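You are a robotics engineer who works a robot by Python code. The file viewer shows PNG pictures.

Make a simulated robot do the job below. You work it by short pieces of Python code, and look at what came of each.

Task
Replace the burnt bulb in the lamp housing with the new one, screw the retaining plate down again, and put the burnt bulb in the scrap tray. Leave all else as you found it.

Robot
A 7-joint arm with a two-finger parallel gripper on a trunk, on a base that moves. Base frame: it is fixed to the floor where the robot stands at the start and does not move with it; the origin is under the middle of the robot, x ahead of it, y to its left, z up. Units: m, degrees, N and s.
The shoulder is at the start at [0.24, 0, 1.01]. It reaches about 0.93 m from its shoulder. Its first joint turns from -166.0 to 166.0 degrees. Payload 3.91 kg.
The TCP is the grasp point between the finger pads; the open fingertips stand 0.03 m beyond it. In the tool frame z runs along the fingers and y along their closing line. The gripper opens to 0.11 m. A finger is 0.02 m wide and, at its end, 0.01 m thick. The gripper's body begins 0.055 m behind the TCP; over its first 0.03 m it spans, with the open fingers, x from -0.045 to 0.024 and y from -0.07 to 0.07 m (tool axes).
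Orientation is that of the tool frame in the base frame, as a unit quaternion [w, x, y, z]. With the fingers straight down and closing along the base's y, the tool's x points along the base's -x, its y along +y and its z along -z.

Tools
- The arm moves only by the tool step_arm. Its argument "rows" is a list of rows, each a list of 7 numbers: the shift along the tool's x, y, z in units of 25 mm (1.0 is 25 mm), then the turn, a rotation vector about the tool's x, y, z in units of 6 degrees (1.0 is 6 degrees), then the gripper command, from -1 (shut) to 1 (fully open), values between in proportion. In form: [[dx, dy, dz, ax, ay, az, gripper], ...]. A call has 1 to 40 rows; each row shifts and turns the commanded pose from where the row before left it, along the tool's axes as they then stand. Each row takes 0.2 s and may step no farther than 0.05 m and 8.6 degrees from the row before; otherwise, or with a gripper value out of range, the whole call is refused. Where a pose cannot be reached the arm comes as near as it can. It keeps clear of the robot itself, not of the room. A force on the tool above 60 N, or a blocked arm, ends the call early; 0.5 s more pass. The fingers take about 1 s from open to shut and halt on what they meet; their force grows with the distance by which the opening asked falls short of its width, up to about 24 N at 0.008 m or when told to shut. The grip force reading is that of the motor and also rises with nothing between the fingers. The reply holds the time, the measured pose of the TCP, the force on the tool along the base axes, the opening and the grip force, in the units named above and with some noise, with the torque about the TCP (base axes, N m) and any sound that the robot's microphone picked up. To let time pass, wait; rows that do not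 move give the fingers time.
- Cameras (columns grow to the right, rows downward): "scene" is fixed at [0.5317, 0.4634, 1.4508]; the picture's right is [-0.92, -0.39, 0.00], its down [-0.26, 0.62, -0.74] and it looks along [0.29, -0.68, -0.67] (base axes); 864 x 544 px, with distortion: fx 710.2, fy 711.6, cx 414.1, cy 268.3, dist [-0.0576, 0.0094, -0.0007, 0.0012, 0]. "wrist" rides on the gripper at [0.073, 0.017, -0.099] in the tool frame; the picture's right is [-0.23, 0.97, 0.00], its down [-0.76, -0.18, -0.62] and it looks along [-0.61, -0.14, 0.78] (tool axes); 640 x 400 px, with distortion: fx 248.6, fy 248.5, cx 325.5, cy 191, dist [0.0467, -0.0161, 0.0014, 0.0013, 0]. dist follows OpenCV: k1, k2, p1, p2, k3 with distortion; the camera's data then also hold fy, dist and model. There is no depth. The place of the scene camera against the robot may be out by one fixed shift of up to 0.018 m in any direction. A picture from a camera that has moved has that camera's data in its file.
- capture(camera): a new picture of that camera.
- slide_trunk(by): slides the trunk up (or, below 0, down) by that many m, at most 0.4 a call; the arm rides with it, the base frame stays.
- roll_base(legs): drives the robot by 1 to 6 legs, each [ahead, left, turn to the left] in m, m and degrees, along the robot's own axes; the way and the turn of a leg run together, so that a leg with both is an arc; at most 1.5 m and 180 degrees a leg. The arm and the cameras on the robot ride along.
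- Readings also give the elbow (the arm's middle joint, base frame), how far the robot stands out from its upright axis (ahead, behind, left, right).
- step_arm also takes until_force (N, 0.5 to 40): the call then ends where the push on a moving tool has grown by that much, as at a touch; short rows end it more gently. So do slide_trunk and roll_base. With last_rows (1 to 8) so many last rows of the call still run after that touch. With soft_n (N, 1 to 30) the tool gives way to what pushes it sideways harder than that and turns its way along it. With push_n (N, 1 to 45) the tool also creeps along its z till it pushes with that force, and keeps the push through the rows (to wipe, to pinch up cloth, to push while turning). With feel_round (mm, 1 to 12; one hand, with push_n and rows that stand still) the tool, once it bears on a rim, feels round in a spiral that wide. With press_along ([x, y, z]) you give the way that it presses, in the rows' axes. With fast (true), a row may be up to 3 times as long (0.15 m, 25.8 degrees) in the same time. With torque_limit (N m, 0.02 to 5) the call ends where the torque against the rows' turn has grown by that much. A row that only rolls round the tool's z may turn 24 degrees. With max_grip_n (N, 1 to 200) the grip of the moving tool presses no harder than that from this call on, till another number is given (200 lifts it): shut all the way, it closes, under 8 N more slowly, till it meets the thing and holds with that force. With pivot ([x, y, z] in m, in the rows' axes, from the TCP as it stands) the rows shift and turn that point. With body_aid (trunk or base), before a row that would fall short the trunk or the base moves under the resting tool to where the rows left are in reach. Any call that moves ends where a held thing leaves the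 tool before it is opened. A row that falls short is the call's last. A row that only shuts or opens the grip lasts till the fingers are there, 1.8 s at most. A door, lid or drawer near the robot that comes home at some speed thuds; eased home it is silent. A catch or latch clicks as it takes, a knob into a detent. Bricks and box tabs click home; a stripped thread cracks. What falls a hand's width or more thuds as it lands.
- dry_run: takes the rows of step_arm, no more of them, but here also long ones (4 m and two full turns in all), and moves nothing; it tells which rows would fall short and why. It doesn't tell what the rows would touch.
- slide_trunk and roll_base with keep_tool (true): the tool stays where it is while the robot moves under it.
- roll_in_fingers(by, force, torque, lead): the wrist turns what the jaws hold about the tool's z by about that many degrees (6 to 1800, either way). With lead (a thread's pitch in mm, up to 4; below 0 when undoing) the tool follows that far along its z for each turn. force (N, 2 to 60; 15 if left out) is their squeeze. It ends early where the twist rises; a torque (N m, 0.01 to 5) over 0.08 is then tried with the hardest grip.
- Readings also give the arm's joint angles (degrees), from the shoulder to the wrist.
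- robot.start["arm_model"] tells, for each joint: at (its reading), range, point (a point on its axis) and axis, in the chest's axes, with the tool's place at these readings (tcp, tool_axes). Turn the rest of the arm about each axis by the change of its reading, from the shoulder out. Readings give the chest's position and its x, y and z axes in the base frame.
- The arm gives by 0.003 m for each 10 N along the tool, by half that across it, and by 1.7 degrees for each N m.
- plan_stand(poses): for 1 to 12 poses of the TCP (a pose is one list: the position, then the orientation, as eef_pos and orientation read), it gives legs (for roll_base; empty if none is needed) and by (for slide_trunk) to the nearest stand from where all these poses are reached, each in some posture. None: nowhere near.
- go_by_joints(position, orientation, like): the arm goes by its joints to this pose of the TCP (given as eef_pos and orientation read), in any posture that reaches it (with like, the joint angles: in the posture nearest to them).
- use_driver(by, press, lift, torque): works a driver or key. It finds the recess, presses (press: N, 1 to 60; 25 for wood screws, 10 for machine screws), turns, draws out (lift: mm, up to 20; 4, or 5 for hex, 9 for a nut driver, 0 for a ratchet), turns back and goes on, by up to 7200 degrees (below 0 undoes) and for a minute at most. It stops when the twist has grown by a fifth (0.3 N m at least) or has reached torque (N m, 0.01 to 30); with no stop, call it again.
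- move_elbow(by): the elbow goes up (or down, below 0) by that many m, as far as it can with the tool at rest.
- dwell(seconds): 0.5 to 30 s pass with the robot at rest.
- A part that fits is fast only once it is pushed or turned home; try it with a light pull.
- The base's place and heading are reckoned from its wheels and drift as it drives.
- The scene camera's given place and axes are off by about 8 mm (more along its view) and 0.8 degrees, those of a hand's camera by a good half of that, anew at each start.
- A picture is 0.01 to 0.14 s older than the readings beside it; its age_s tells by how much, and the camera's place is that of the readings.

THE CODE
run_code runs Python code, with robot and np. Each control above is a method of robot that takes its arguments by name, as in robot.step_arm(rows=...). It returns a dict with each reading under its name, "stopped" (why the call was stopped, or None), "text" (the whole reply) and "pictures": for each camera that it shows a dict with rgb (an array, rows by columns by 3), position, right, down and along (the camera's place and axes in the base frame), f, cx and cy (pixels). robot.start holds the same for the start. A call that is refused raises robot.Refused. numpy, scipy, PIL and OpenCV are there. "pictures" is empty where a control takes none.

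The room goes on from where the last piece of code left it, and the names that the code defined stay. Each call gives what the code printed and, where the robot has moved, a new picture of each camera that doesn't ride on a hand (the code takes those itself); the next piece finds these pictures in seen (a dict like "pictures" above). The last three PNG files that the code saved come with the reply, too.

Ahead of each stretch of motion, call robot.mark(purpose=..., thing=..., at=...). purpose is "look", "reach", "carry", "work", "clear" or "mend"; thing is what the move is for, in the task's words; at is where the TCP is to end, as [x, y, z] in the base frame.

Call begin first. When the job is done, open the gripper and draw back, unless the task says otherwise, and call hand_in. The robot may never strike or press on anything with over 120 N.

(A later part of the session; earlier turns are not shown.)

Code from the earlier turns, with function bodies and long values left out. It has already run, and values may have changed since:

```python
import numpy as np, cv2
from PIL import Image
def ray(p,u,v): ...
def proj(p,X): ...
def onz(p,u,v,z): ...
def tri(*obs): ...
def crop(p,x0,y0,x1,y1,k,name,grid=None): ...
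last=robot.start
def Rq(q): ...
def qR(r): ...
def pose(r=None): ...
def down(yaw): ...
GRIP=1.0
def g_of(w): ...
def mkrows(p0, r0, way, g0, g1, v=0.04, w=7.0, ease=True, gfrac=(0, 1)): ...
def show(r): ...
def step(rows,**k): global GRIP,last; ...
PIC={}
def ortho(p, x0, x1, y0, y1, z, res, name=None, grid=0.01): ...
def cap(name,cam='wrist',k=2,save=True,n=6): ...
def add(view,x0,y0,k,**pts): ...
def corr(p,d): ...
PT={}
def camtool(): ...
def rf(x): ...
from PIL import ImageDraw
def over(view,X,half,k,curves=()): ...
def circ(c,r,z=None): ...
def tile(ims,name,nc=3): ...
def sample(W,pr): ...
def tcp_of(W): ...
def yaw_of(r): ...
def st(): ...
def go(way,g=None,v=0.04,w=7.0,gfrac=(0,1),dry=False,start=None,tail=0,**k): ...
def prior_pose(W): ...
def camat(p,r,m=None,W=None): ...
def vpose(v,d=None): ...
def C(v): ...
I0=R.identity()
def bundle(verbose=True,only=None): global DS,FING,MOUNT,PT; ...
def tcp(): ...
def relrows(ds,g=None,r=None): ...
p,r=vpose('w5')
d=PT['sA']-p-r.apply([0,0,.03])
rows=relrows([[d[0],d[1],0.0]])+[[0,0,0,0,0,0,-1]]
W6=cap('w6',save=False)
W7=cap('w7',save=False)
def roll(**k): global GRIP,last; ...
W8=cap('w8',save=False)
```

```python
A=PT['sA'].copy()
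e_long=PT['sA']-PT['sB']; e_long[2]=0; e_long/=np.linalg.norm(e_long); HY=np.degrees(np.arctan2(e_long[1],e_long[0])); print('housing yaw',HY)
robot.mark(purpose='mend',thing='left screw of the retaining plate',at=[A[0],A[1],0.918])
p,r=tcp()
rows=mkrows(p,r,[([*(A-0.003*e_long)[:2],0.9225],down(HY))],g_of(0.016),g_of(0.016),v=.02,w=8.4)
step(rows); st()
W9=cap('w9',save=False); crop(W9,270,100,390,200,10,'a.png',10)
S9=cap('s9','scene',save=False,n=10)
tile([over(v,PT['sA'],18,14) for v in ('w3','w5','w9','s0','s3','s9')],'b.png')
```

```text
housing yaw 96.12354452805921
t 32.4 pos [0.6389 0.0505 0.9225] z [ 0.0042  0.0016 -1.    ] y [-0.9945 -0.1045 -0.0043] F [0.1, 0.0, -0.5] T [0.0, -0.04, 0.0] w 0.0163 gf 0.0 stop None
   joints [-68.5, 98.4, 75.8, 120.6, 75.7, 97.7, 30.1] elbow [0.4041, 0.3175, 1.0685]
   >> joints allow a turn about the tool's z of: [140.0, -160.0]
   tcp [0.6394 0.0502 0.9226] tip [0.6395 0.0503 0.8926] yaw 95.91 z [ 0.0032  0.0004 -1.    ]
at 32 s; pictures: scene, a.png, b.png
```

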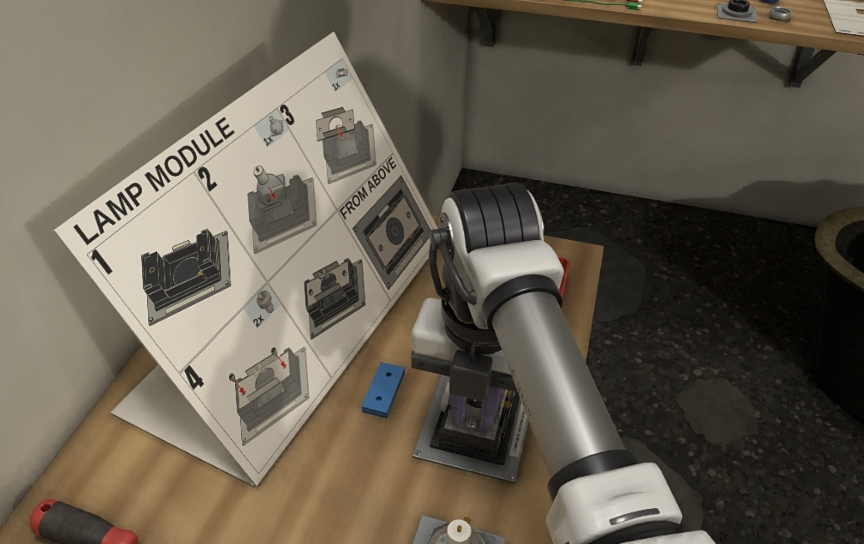

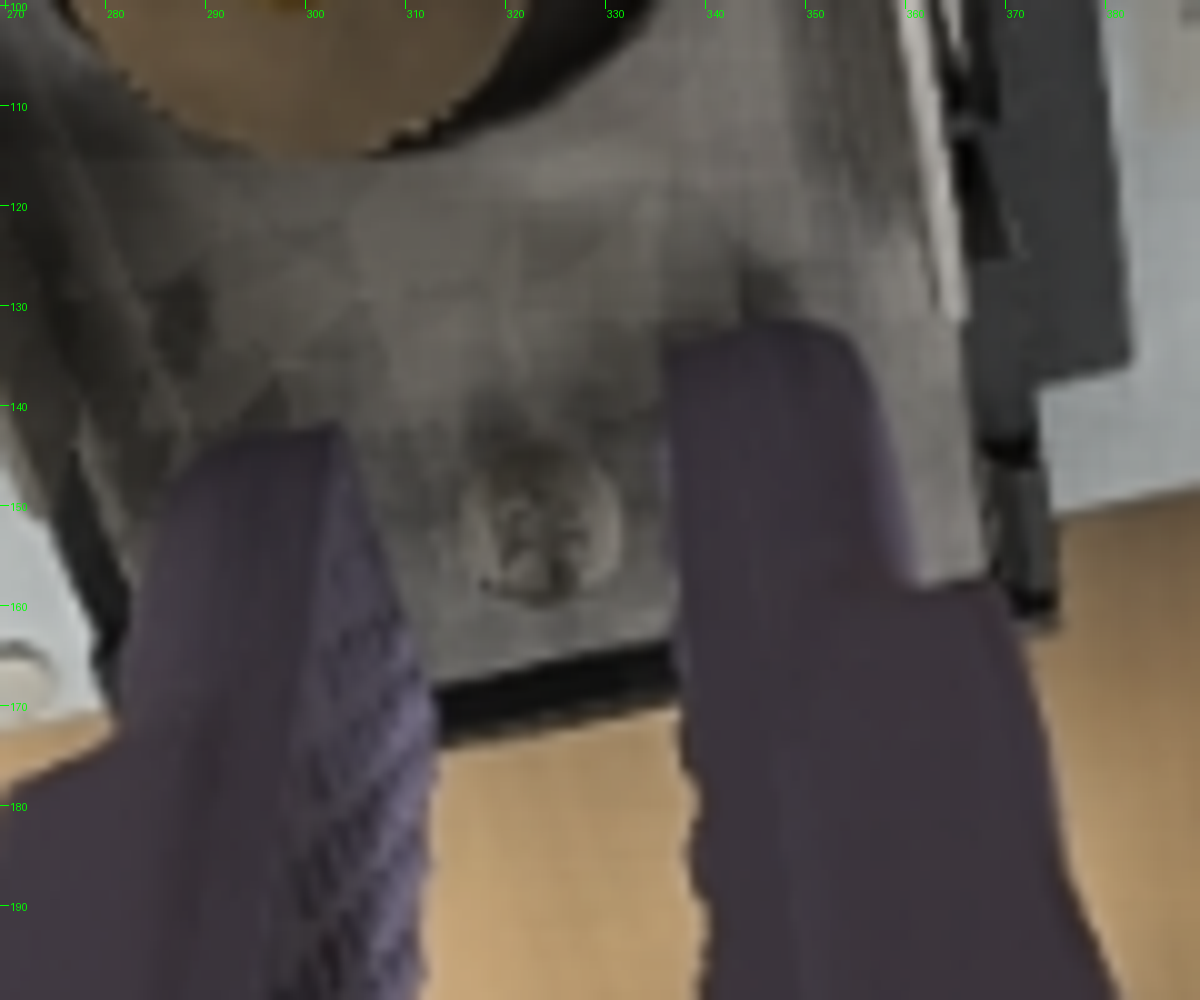

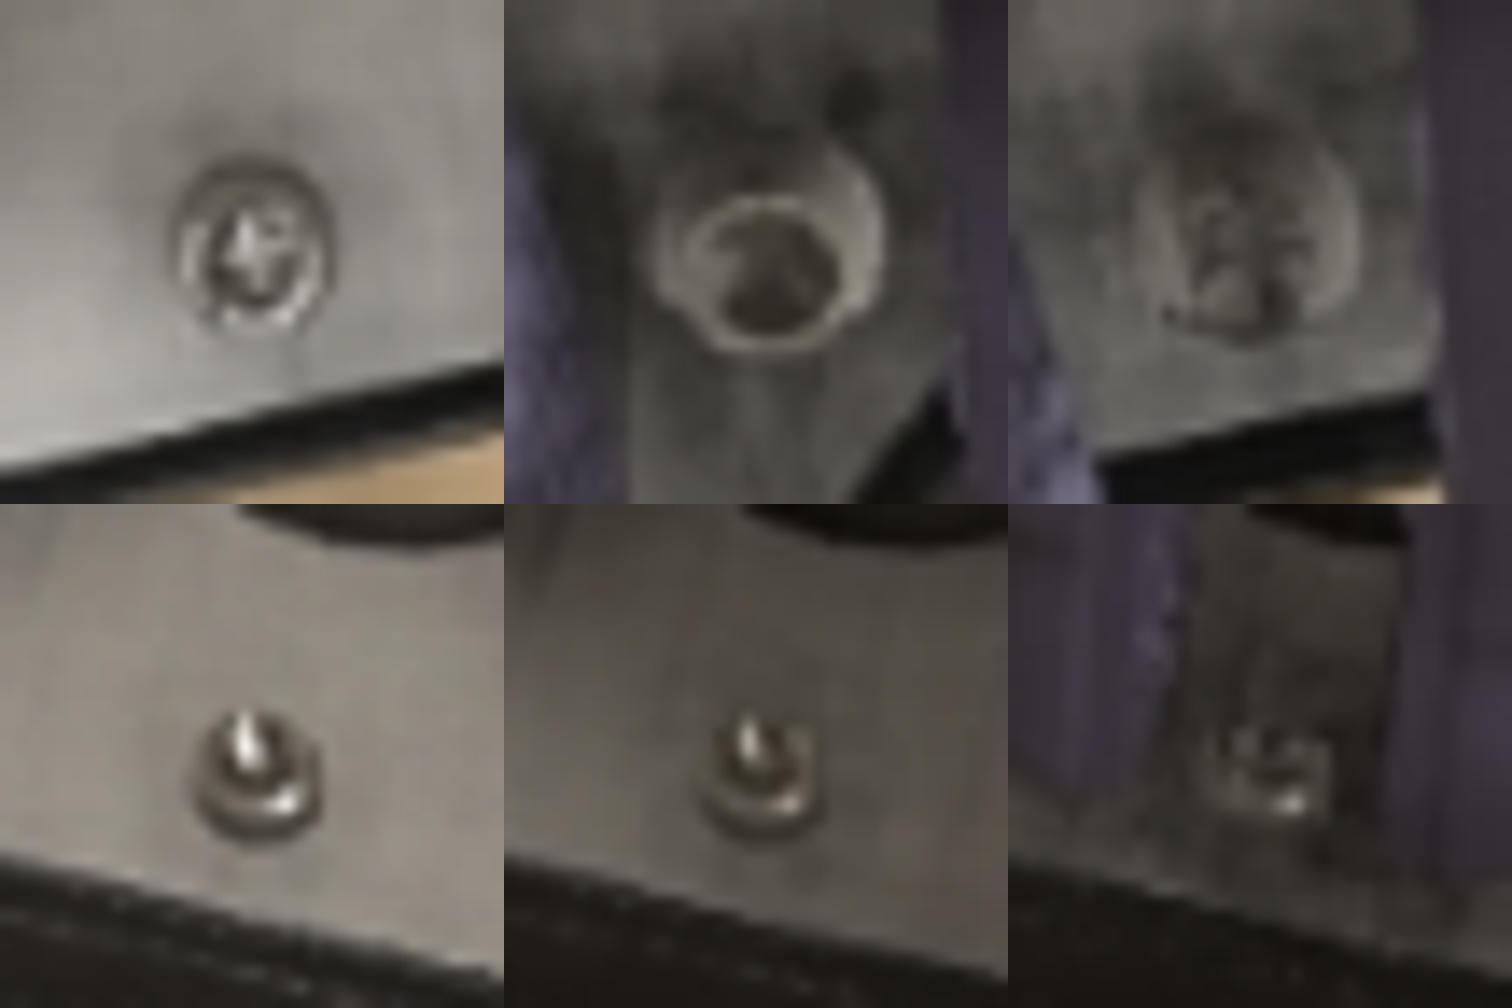

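```python
p,r=tcp()
tgt=A-0.006*e_long
d=np.r_[tgt[:2]-(p+r.apply([0,0,.03]))[:2],0]
rows=relrows([d*.6+[0,0,-0.0005],d*.4+[0,0,-0.0015]]+[[0,0,-0.001]]*7)
step(rows,until_force=2.0); p,r=st()
print('screw in tool',r.inv().apply(A-p))
W10=cap('w10',save=False); crop(W10,270,100,390,200,10,'a.png',10)
```

```text
t 34.6 pos [0.6389 0.0466 0.9166] z [ 0.0042  0.0016 -1.    ] y [-0.9945 -0.1045 -0.0043] F [0.0, -0.5, 0.7] T [-0.01, -0.02, -0.01] w 0.0163 gf 0.1 stop stopped in row 8: the force on the tool changed by as much as was asked; the commanded pose now lies on the row's line, as far along as the tool got
   joints [-68.1, 98.1, 76.5, 121.1, 76.2, 97.1, 29.2] elbow [0.4056, 0.3167, 1.0693]
   >> joints allow a turn about the tool's z of: [140.0, -180.0]
   >> stopped in row 8: the force on the tool changed by as much as was asked; the commanded pose now lies on the row's line, as far along as the tool got
   tcp [0.6386 0.0462 0.917 ] tip [0.6387 0.0462 0.887 ] yaw 95.94 z [ 0.0041  0.0021 -1.    ]
screw in tool [-0.0057 -0.0009  0.0261]
at 35 s; pictures: scene, a.png
```

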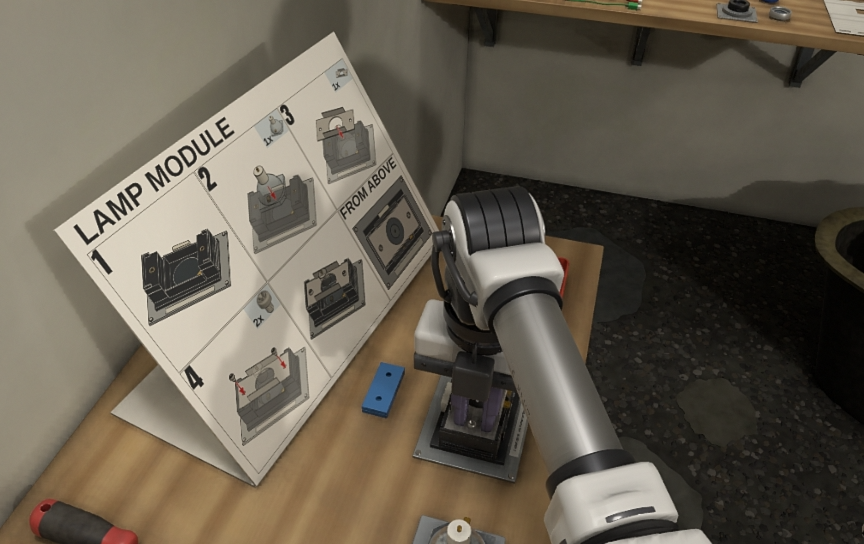

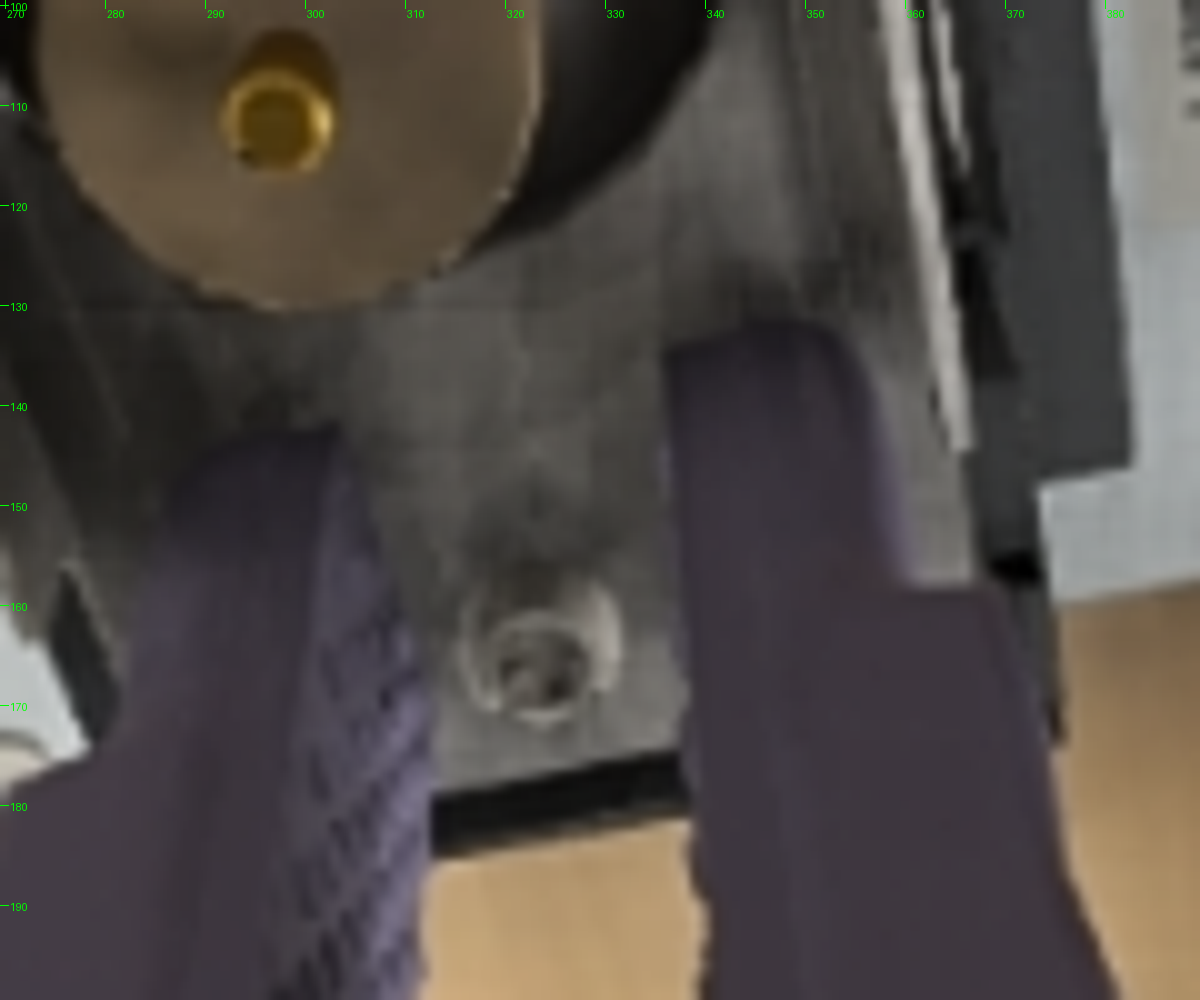

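```python
CT=camat(np.zeros(3),I0)
def intool(u,v,zt):
    o,d=ray(CT,u,v); return o+d*(zt-o[2])/d[2]
print('top',intool(323.8,166.2,0.0263),'mid',intool(323.6,163,0.0285))
robot.mark(purpose='work',thing='left screw of the retaining plate',at=[*A[:2],0.9175])
step([[0,-0.0006/.025,-0.0004/.025,0,0,0,GRIP],[0,0,0,0,0,0,-1]])
Wa=cap('wa',save=False)
step([[0,0,0,0,0,-0.4,-1]]*8,pivot=[-0.0057,0,0.03],torque_limit=0.07); st()
Wb=cap('wb',save=False)
tile([crop(W,300,140,350,190,12,'a.png') for W in (Wa,Wb)],'a.png')
```

```text
top [-0.0062 -0.0015  0.0263] mid [-0.0054 -0.0014  0.0285]
t 35.4 pos [0.6391 0.046  0.9174] z [ 0.0042  0.0016 -1.    ] y [-0.9945 -0.1045 -0.0043] F [2.0, 0.9, 0.5] T [-0.07, -0.04, -0.01] w 0.0079 gf 24.1 stop None
   joints [-68.1, 98.1, 76.5, 120.9, 76.3, 97.1, 29.4] elbow [0.4056, 0.3167, 1.0693]
   >> joints allow a turn about the tool's z of: [140.0, -180.0]
t 38.4 pos [0.6421 0.0483 0.9176] z [ 0.0028  0.0006 -1.    ] y [-0.9063 -0.4227 -0.0028] F [4.1, 1.9, 0.6] T [0.06, -0.07, -0.03] w 0.0079 gf 24.1 stop None
   joints [-68.3, 100.0, 77.7, 120.4, 75.2, 95.4, 11.2] elbow [0.4033, 0.3159, 1.0796]
   >> joints allow a turn about the tool's z of: [160.0, -160.0]
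   tcp [0.6422 0.0478 0.9179] tip [0.6423 0.0478 0.8879] yaw 114.93 z [ 0.0026  0.0001 -1.    ]
at 38 s; pictures: scene, a.png
```

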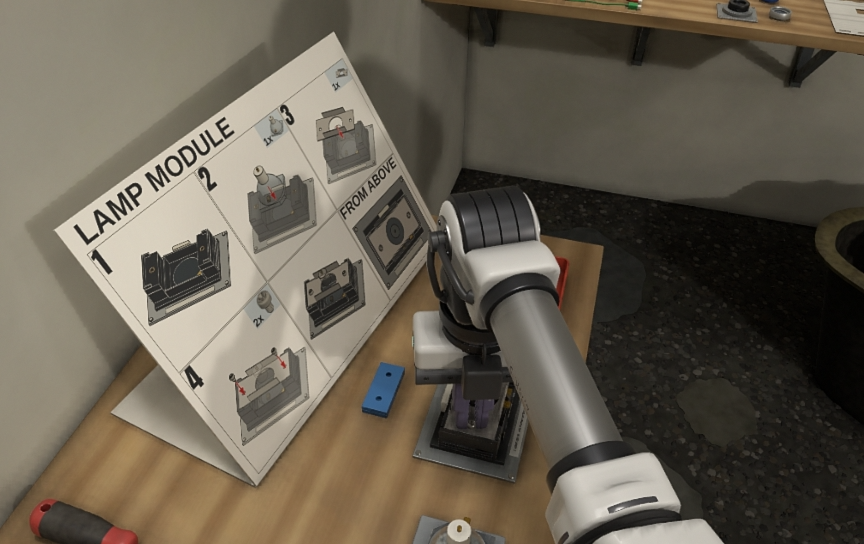

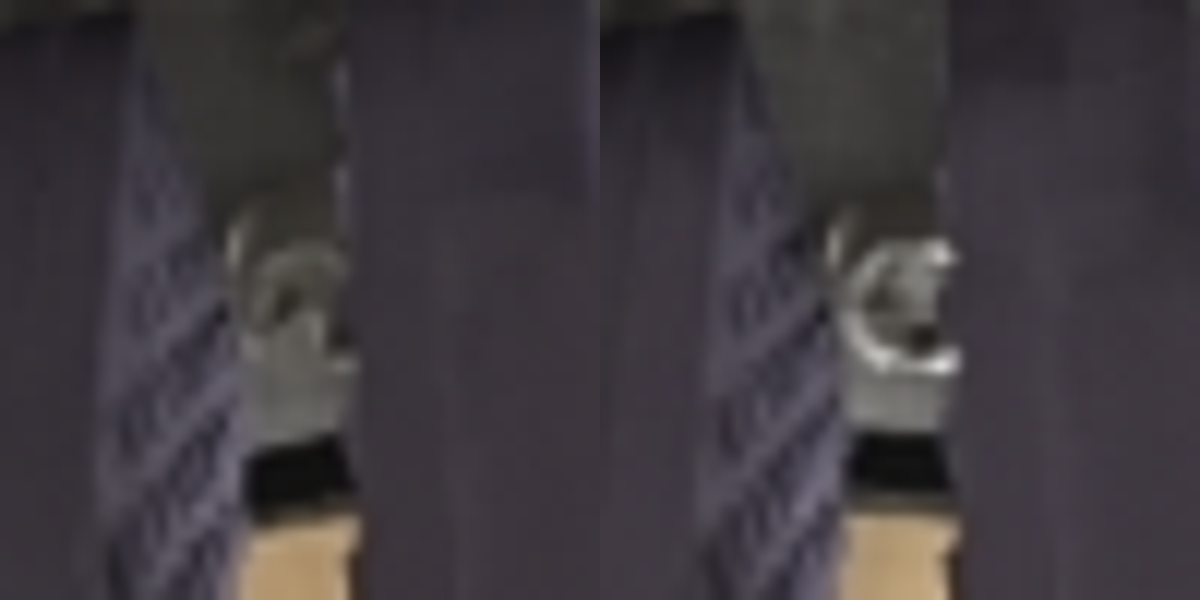

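```python
A=np.array([0.6392,0.0521,0.8907])
GO=g_of(0.016); GC=g_of(0.005)
def spin(deg,g,dz=0):
    n=int(np.ceil(abs(deg)/24)); return [[0,0,0,0,0,deg/n/6,g]]*n
def hold(g): return [[0,0,0,0,0,0,g]]
def centre(tgt,ztip,g=None):
    p,r=tcp(); d=np.r_[tgt[:2],ztip]-(p+r.apply([0,0,.03])); return relrows([d],g,r)
p,r=tcp(); y=yaw_of(r)
d=np.r_[A[:2],0.8903]-(p+r.apply([0,0,.03]))+[-0.0004,-0.0002,0]
rows=hold(GO)+relrows([[0,0,d[2]]],GO)+relrows([[d[0],d[1],0]],GO)+spin(y-10,GO)
step(rows); st()
```

```text
t 41.3 pos [0.6375 0.0506 0.9202] z [ 0.  0. -1.] y [-0.1734  0.9849  0.    ] F [-0.1, -0.2, 0.0] T [-0.02, 0.0, -0.01] w 0.0159 gf 0.1 stop None
   joints [-68.3, 97.0, 75.0, 120.7, 76.2, 99.1, 115.6] elbow [0.4034, 0.32, 1.0589]
   >> joints allow a turn about the tool's z of: [60.0, -180.0]
   tcp [0.6378 0.0506 0.92  ] tip [0.6378 0.0505 0.89  ] yaw 9.99 z [ 0.0004 -0.0006 -1.    ]
at 41 s; pictures: scene
```

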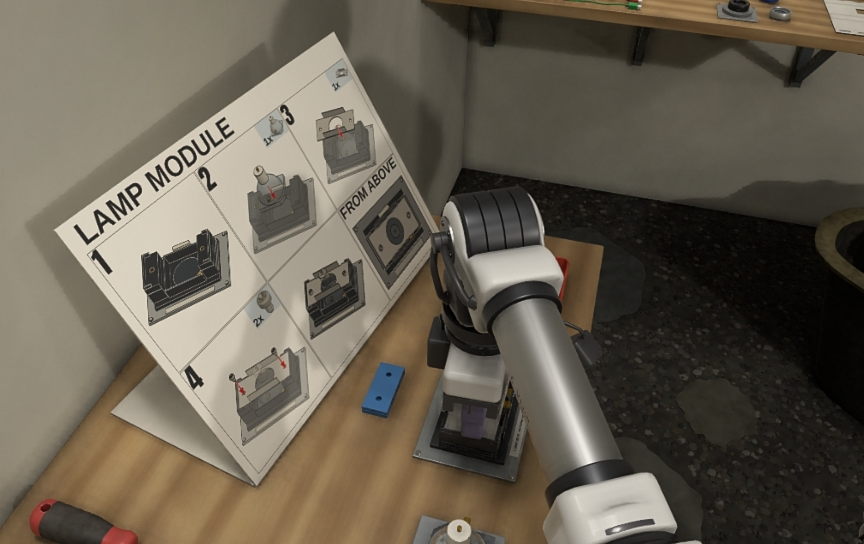

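```python
W11=cap('w11',save=False); a=crop(W11,290,120,360,185,9,'a.png',10)
step(centre(A,0.8901,GO)+hold(GC)); st()
W12=cap('w12',save=False); b=crop(W12,290,120,360,185,9,'a.png',10)
if last['width']>0.0068:
    step(spin(-180,GC)); st()
W13=cap('w13',save=False); c=crop(W13,290,120,360,185,9,'a.png',10)
tile([a,b,c],'a.png')
```

```text
t 42.2 pos [0.6396 0.0517 0.9217] z [ 0.002   0.0002 -1.    ] y [-0.1851  0.9827 -0.0002] F [0.6, -0.4, 0.6] T [-0.02, 0.0, 0.01] w 0.0079 gf 17.3 stop None
   joints [-68.4, 97.1, 74.9, 120.3, 76.2, 99.2, 115.4] elbow [0.4057, 0.3176, 1.0601]
   >> joints allow a turn about the tool's z of: [50.0, -180.0]
   tcp [0.6398 0.0514 0.921 ] tip [0.6398 0.0514 0.891 ] yaw 10.59 z [ 0.0017 -0.0001 -1.    ]
t 43.3 pos [0.6394 0.0521 0.9222] z [ 0.  0. -1.] y [-0.7995  0.6007  0.    ] F [-0.1, -1.0, 0.2] T [-0.01, -0.01, -0.01] w 0.0052 gf 0.0 stop stopped in row 4: the held thing left the tool; the commanded pose is now the measured one
   joints [-69.5, 101.1, 77.0, 120.4, 73.9, 95.3, 74.0] elbow [0.3955, 0.3161, 1.0828]
   >> joints allow a turn about the tool's z of: [100.0, -140.0]
   >> stopped in row 4: the held thing left the tool; the commanded pose is now the measured one
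   tcp [0.6388 0.0524 0.9215] tip [0.6388 0.0524 0.8915] yaw 53.12 z [ 0.0002  0.0001 -1.    ]
at 43 s; pictures: scene, a.png
```

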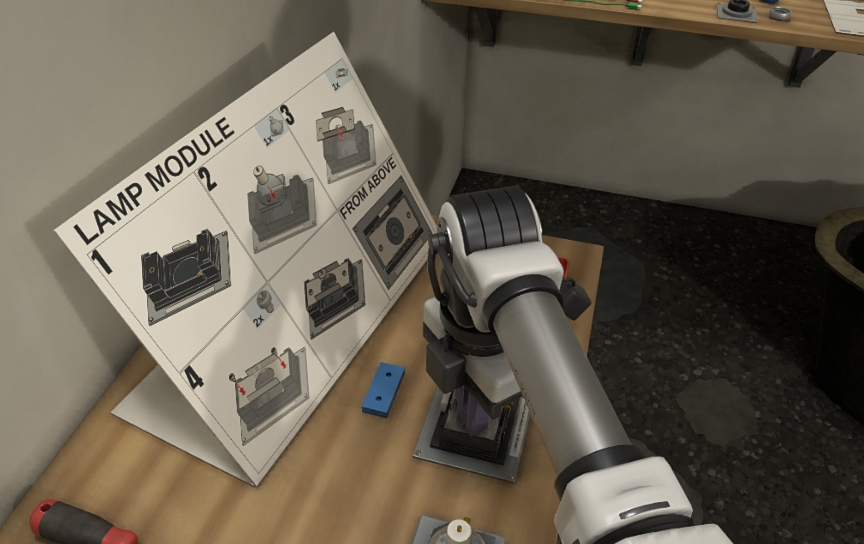

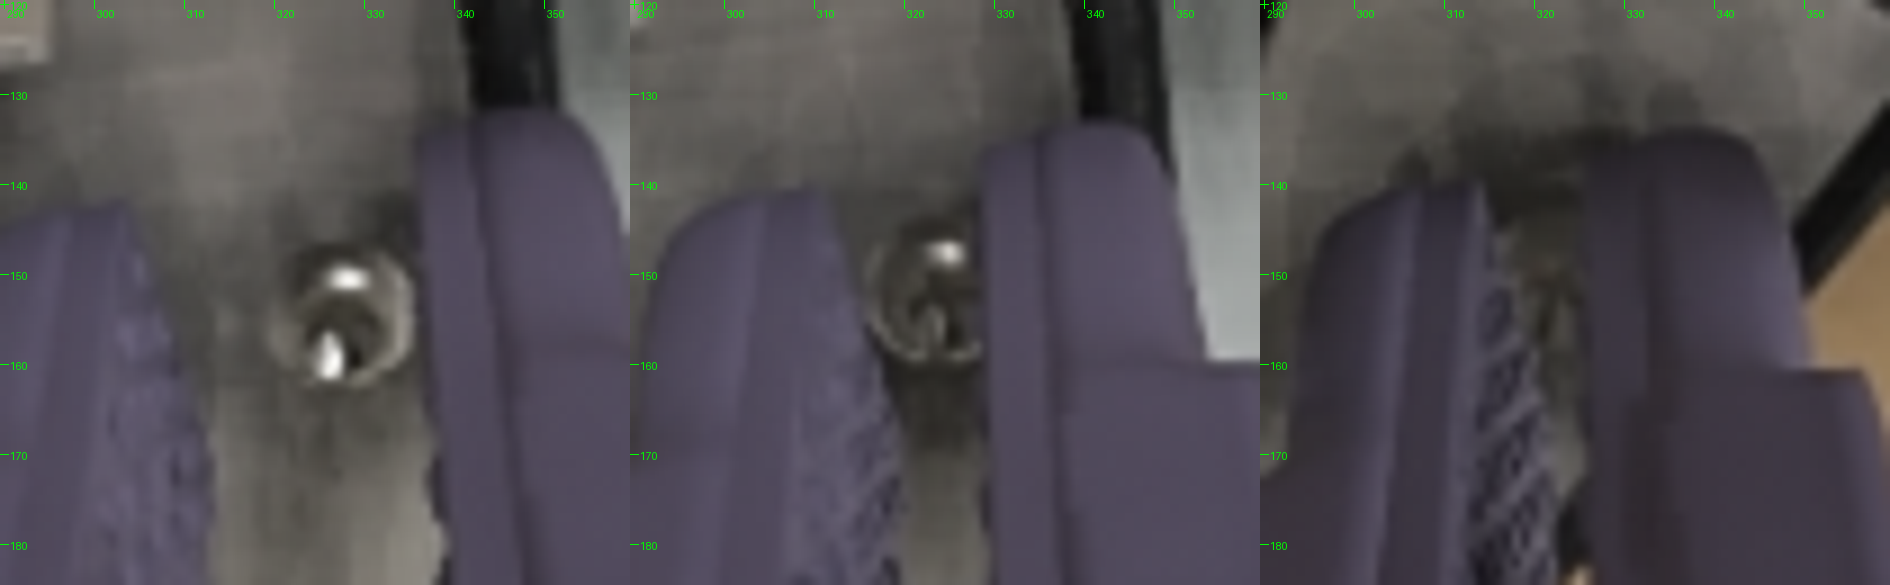

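```python
GC=g_of(0.0055)
robot.mark(purpose='work',thing='left screw of the retaining plate',at=[*A[:2],0.920])
p,r=tcp(); y=yaw_of(r)
step(hold(GO)+spin(y-112,GO)); st()
step(centre(A,tcp()[0][2]-0.03,GO)+hold(GO)*2+hold(GC),push_n=2.5); st()
W12=cap('w12',save=False); b=crop(W12,290,120,360,185,9,'a.png',10)
if last['width']>0.0068:
    step(spin(-140,GC),push_n=2.5); st()
W13=cap('w13',save=False); c=crop(W13,290,120,360,185,9,'a.png',10)
tile([b,c],'a.png')
```

```text
t 44.9 pos [0.6397 0.0519 0.9217] z [-0.0022  0.0039 -1.    ] y [-0.9244 -0.3815  0.0006] F [0.5, -0.7, 0.4] T [0.01, 0.01, 0.02] w 0.0159 gf 0.2 stop None
   joints [-70.6, 107.9, 80.8, 120.2, 70.0, 88.9, 16.7] elbow [0.3874, 0.3085, 1.1247]
   >> joints allow a turn about the tool's z of: [160.0, -80.0]
   tcp [0.639  0.052  0.9212] tip [0.639  0.0521 0.8912] yaw 112.42 z [-0.0021  0.0038 -1.    ]
t 46.2 pos [0.6387 0.0515 0.9199] z [ 0.0011  0.0017 -1.    ] y [-0.925  -0.38   -0.0017] F [0.6, -0.2, 3.1] T [0.02, 0.0, 0.02] w 0.0076 gf 17.6 stop None
   joints [-70.6, 107.8, 81.0, 120.3, 70.3, 88.8, 16.8] elbow [0.3852, 0.3107, 1.1211]
   >> mean force: [0.32, 0.23, 1.5]
   >> joints allow a turn about the tool's z of: [160.0, -80.0]
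   tcp [0.6392 0.0519 0.9197] tip [0.6392 0.052  0.8897] yaw 112.32 z [ 0.0013  0.0027 -1.    ]
t 48.0 pos [0.6392 0.0512 0.92  ] z [ 0.  0. -1.] y [ 0.5535 -0.8329  0.    ] F [0.3, 2.5, 1.4] T [0.08, -0.01, 0.04] w 0.0075 gf 17.2 stop stopped in row 6: the arm was blocked (upper arm on the robot's body); the commanded pose is now the measured one
   joints [-72.0, 122.9, 89.1, 120.2, 60.5, 74.9, -78.0] elbow [0.3673, 0.2746, 1.2027]
   >> joints allow a turn about the tool's z of: [260.0, 0.0]
   >> the upper arm leant on something, up to 51 N
   >> hardest press of base, trunk or arm so far: 51 N
   >> stops so far: 1
   >> stopped in row 6: the arm was blocked (upper arm on the robot's body); the commanded pose is now the measured one
   tcp [0.6399 0.0523 0.9202] tip [0.6399 0.0524 0.8902] yaw -146.39 z [-0.0001  0.0004 -1.    ]
at 48 s; hardest press of base, trunk or arm so far: 51 N; pictures: scene, a.png
```

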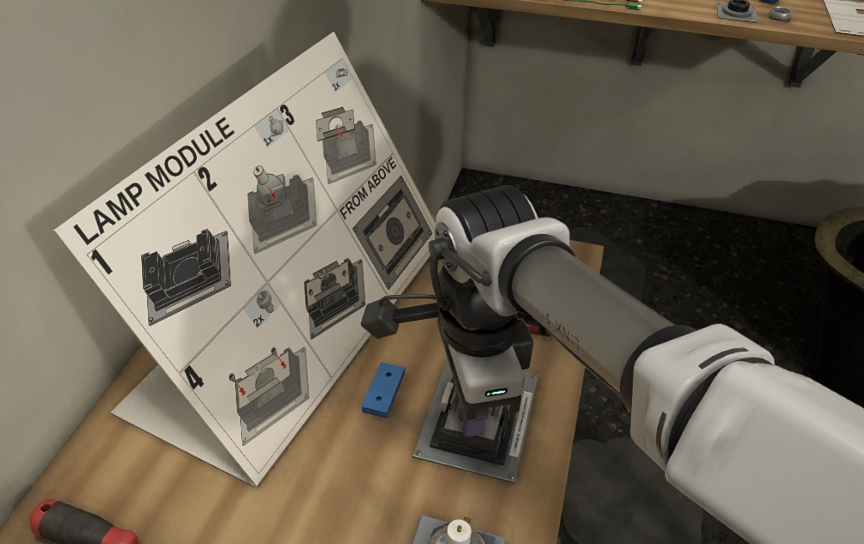

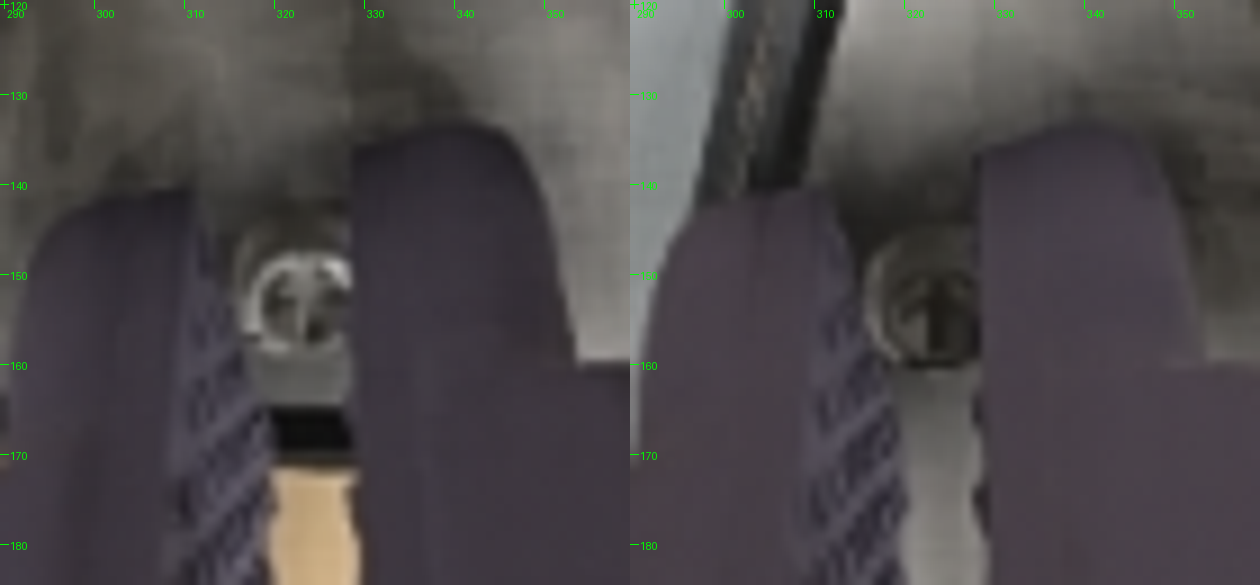

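```python
robot.mark(purpose='mend',thing='elbow, clear of the body',at=[*A[:2],0.921])
step([[0,0,0,0,0,0,GO],[0,0,-0.001/.025,0,0,0,GO]])
last=robot.move_elbow(by=-0.15); show(last); p,r=st()
y=yaw_of(r)%360
print(robot.dry_run(rows=spin(y-20,GO)+spin(-170,GO)+spin(170,GO)+spin(-170,GO))['text'])
```

```text
t 49.4 pos [0.6406 0.0527 0.9205] z [ 0.  0. -1.] y [ 0.5535 -0.8329  0.    ] F [0.2, -0.4, -0.5] T [-0.02, -0.01, 0.0] w 0.0155 gf 0.0 stop None
   joints [-72.1, 121.2, 88.1, 120.0, 61.6, 76.4, -78.6] elbow [0.3704, 0.2806, 1.1939]
   >> joints allow a turn about the tool's z of: [260.0, 0.0]
   >> the upper arm leant on something, up to 51 N
   >> hardest press of base, trunk or arm so far: 51 N
   >> stops so far: 1
t 50.8 pos [0.6405 0.0527 0.9204] z [ 0.  0. -1.] y [ 0.5535 -0.8329  0.    ] F [-0.5, -0.3, 0.1] T [0.0, -0.03, 0.01] w 0.0155 gf 0.1 stop None
   joints [-68.2, 96.2, 75.1, 120.2, 77.0, 99.5, -87.5] elbow [0.4033, 0.3175, 1.0565]
   >> hardest press of base, trunk or arm so far: 51 N
   >> stops so far: 1
   tcp [0.6404 0.0527 0.9204] tip [0.6404 0.0527 0.8904] yaw -146.39 z [-0.0003  0.0001 -1.    ]
every row is in reach
at 51 s; hardest press of base, trunk or arm so far: 51 N; pictures: scene
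```

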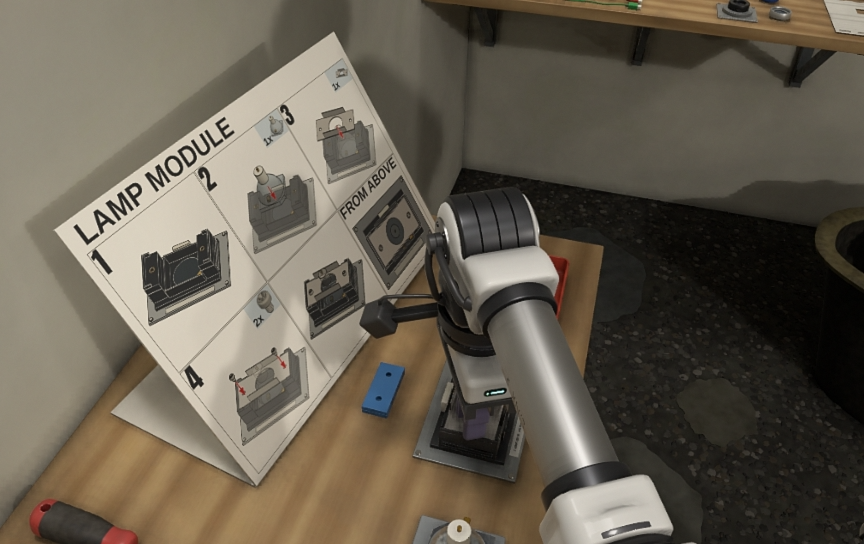

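```python
robot.mark(purpose='work',thing='left screw of the retaining plate',at=[*A[:2],0.920])
step(spin(y-30,GO)); st()
step(centre(A,tcp()[0][2]-0.03,GO)+hold(GO)+hold(GC),push_n=2.5); st()
W12=cap('w12',save=False); b=crop(W12,290,120,360,185,9,'a.png',10)
if last['width']>0.0068:
    step(spin(-144,GC)); st()
W13=cap('w13',save=False); c=crop(W13,290,120,360,185,9,'a.png',10)
tile([b,c],'a.png')
```

```text
t 53.0 pos [0.639  0.0538 0.9213] z [ 0.003  -0.0033 -1.    ] y [-0.5019  0.8649 -0.0044] F [0.3, -0.3, 0.7] T [0.02, 0.01, 0.04] w 0.0155 gf 0.1 stop None
   joints [-69.0, 98.6, 76.2, 120.3, 75.5, 97.2, 96.6] elbow [0.3971, 0.3228, 1.0716]
   >> joints allow a turn about the tool's z of: [70.0, -160.0]
   >> hardest press of base, trunk or arm so far: 51 N
   >> stops so far: 1
   tcp [0.6393 0.0532 0.921 ] tip [0.6393 0.0531 0.891 ] yaw 30.08 z [ 0.0026 -0.0034 -1.    ]
t 54.2 pos [0.6389 0.0533 0.9208] z [ 0.003  -0.0033 -1.    ] y [-0.5019  0.8649 -0.0044] F [-0.5, -0.2, 3.1] T [0.02, 0.03, 0.0] w 0.0084 gf 6.4 stop None
   joints [-68.9, 98.5, 76.3, 120.4, 75.6, 97.1, 96.4] elbow [0.4009, 0.3167, 1.0692]
   >> mean force: [0.02, -0.19, 0.44]
   >> joints allow a turn about the tool's z of: [70.0, -160.0]
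   >> hardest press of base, trunk or arm so far: 51 N
   >> stops so far: 1
   tcp [0.6396 0.0526 0.9206] tip [0.6397 0.0525 0.8906] yaw 30.09 z [ 0.0023 -0.0037 -1.    ]
t 56.1 pos [0.6393 0.053  0.9208] z [ 0.0038 -0.0042 -1.    ] y [-0.1038 -0.9946  0.0038] F [1.0, -2.6, 2.9] T [0.01, 0.01, -0.07] w 0.0083 gf 8.5 stop None
   joints [-70.9, 108.7, 81.5, 120.2, 69.6, 87.4, -44.4] elbow [0.3827, 0.3087, 1.1262]
   >> joints allow a turn about the tool's z of: [220.0, -70.0]
   >> hardest press of base, trunk or arm so far: 51 N
   >> stops so far: 1
   tcp [0.6393 0.053  0.9205] tip [0.6394 0.0529 0.8905] yaw 174.08 z [ 0.0038 -0.0046 -1.    ]
at 56 s; hardest press of base, trunk or arm so far: 51 N; pictures: scene, a.png
```

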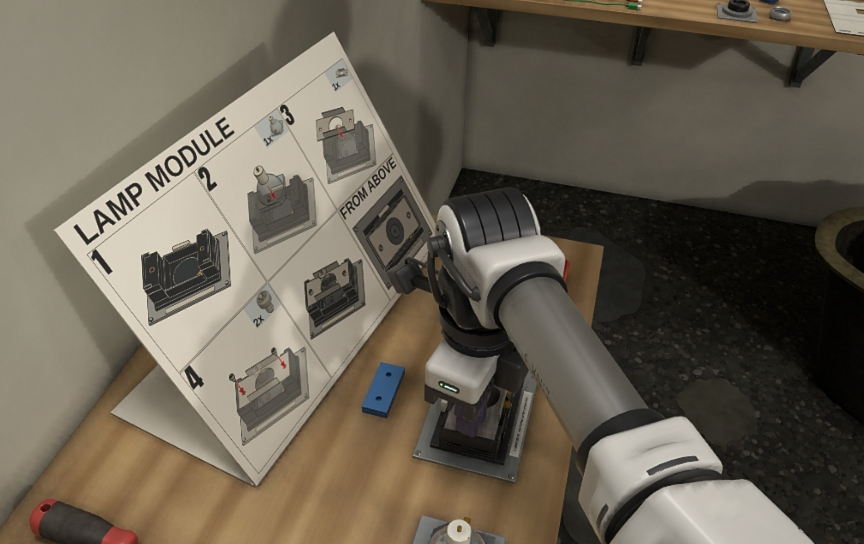

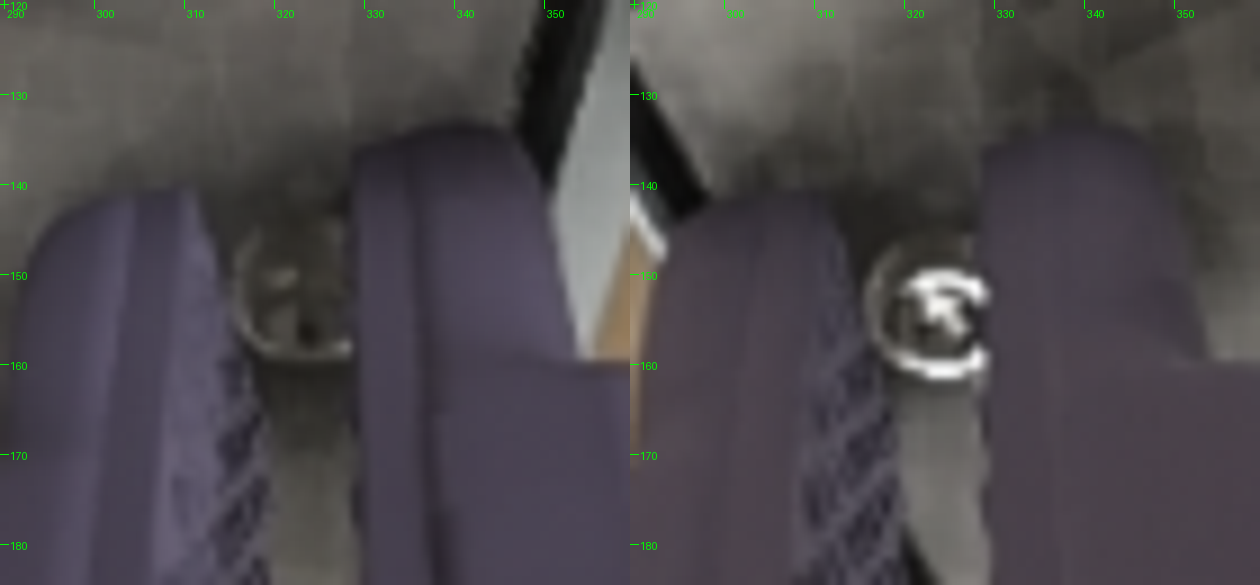

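```python
def headview(v,X,z,h=.008,res=.00005):
    im=ortho(C(v),X[0]-h,X[0]+h,X[1]-h,X[1]+h,z,res,grid=0).astype(float)[:320,:320]
    lo,hi=np.percentile(im[70:250,70:250],[1,99]); im=np.clip((im-lo)/(hi-lo),0,1)*255
    im=Image.fromarray(im.astype('u1')); ImageDraw.Draw(im).text((4,4),v+(' %.0f'%yaw_of(PIC[v]['tcp'][1]) if 'tcp' in PIC[v] else ''),fill='lime'); return im
tile([headview(v,A,.8907) for v in ('w1','w3','w4','w5','w6','w7','w9','w10','wa','wb','w11','w12','w13','s0')],'a.png',5)
```

```text
at 56 s; hardest press of base, trunk or arm so far: 51 N; pictures: a.png
```

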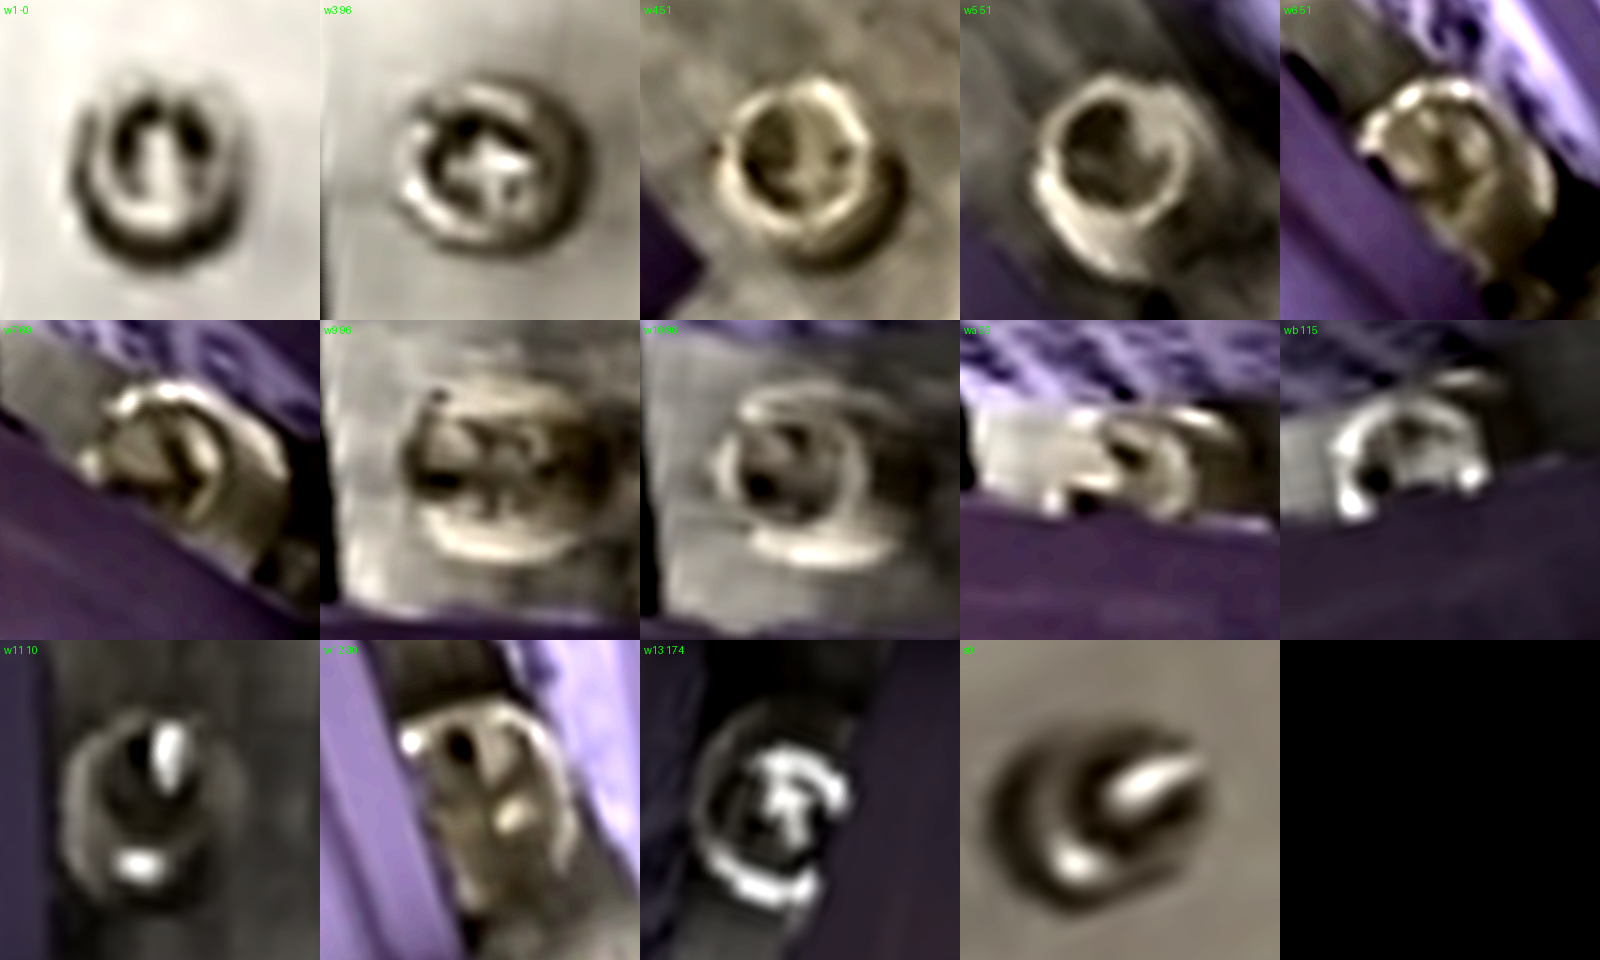

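```python
step(hold(GO)+[[0,0,-0.001/.025,0,0,0,GO]]+spin(174-106,GO)); st()
S14=cap('s14','scene',save=False,n=16); W14=cap('w14',save=False)
def hl(p,u0,v0,h=2):
    g=p['rgb'].astype(float).sum(2)[v0-h:v0+h+1,u0-h:u0+h+1]; g=np.clip(g-(g.max()+np.median(g))/2,0,None)
    yy,xx=np.mgrid[-h:h+1,-h:h+1]; return u0+(g*xx).sum()/g.sum(),v0+(g*yy).sum()/g.sum()
for v in ('s0','s3','s9','s14'): print(v,hl(PIC[v],473,425))
tile([crop(PIC[v],458,410,486,438,14,'a.png',5) for v in ('s0','s3','s9','s14')]+[crop(PIC[v],310,140,338,168,14,'a.png',5) for v in ('w9','w14')],'a.png',4)
```

```text
t 58.0 pos [0.6389 0.0529 0.9213] z [ 0.  0. -1.] y [-0.962  -0.2731  0.    ] F [0.2, 0.9, -0.6] T [0.0, -0.02, 0.01] w 0.0159 gf 0.1 stop None
   joints [-69.3, 101.0, 77.3, 120.3, 74.1, 95.1, 21.3] elbow [0.3939, 0.3165, 1.0825]
   >> joints allow a turn about the tool's z of: [150.0, -140.0]
   >> hardest press of base, trunk or arm so far: 51 N
   >> stops so far: 1
   tcp [0.6398 0.0521 0.9209] tip [0.6398 0.0521 0.8909] yaw 105.78 z [ 0.0022 -0.0015 -1.    ]
s0 (np.float64(472.7995951417004), np.float64(426.0))
s3 (np.float64(472.8807692307692), np.float64(426.0))
s9 (np.float64(472.8262411347518), np.float64(426.0))
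s14 (np.float64(472.8720238095238), np.float64(426.0))
at 58 s; hardest press of base, trunk or arm so far: 51 N; pictures: scene, a.png
```

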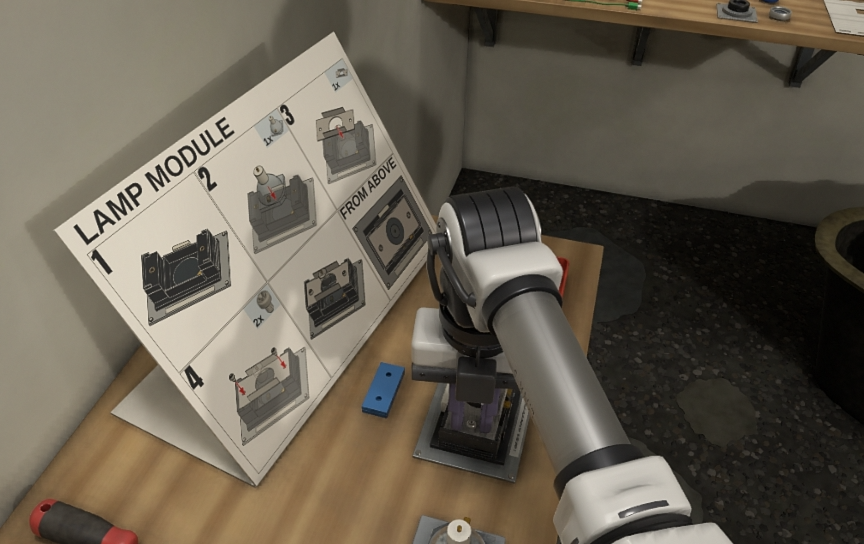

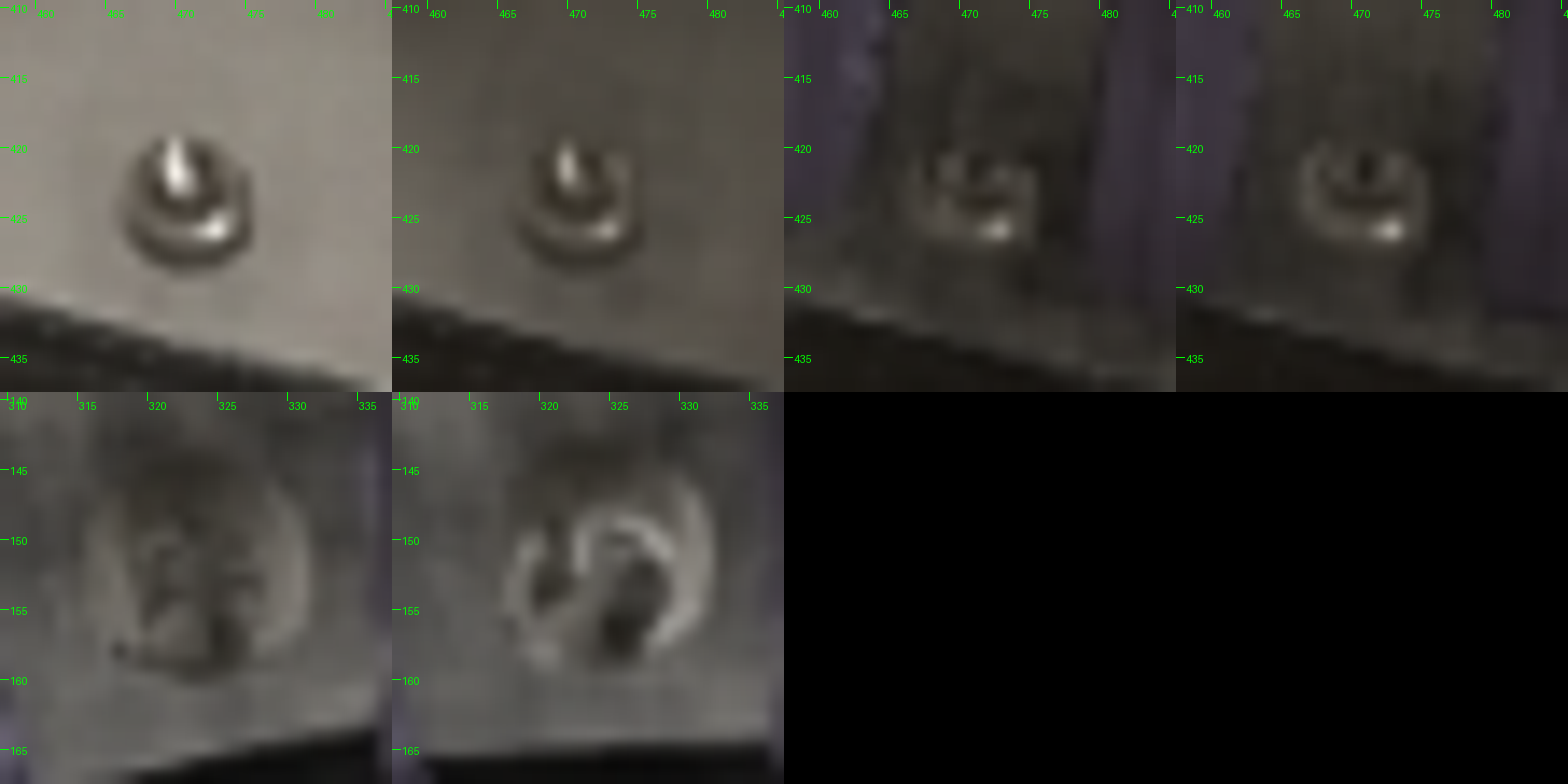

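```python
ZT=0.851
a=ortho(C('w2b'),0.74,1.04,0.14,0.44,ZT+.014,.0005,grid=0.05)
b=ortho(C('s0'),0.74,1.04,0.14,0.44,ZT+.014,.0005,grid=0.05)
c=ortho(C('w3'),0.74,1.04,0.14,0.44,ZT+.014,.0005,grid=0.05)
tile([Image.fromarray(x) for x in (a,b,c)],'a.png')
ortho(C('w2b'),0.48,0.85,-0.15,0.5,ZT,.0005,'b.png',grid=0.05)
for n,(u,v) in dict(sign1=(257,486),sign3=(111,411),back=(0,527),back2=(140,347),edge=(560,530),edge2=(590,330)).items(): print(n,onz(C('s0'),u,v,ZT))
print('sign top',onz(C('s0'),55,231,1.05),onz(C('s0'),55,231,1.1))
print('sign corner',tri((C('s0'),257,486),(C('w2b'),298,191),(C('w3'),190,215.5),(C('w1'),460,203.5)))
print('sign2 corner',tri((C('w2b'),393,202.5),(C('w1'),620,174)))
print('drv tip',tri((C('w2b'),348.5,184),(C('w1'),539.5,170)))
```

```text
sign1 [0.8132 0.1733 0.851 ]
sign3 [1.0062 0.1578 0.851 ]
back [1.0139 0.3078 0.851 ]
back2 [1.0367 0.0711 0.851 ]
edge [0.5314 0.1058 0.851 ]
edge2 [ 0.5611 -0.154   0.851 ]
sign top [1.0413 0.1092 1.05  ] [0.9784 0.1512 1.1   ]
sign corner (array([0.8124, 0.1749, 0.8547]), [0.0009, 0.0001, 0.0012, 0.0013])
sign2 corner (array([0.806 , 0.3628, 0.8551]), [0.0001, 0.0001])
drv tip (array([0.7773, 0.2657, 0.8549]), [0.0006, 0.0006])
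at 58 s; hardest press of base, trunk or arm so far: 51 N; pictures: a.png, b.png
```

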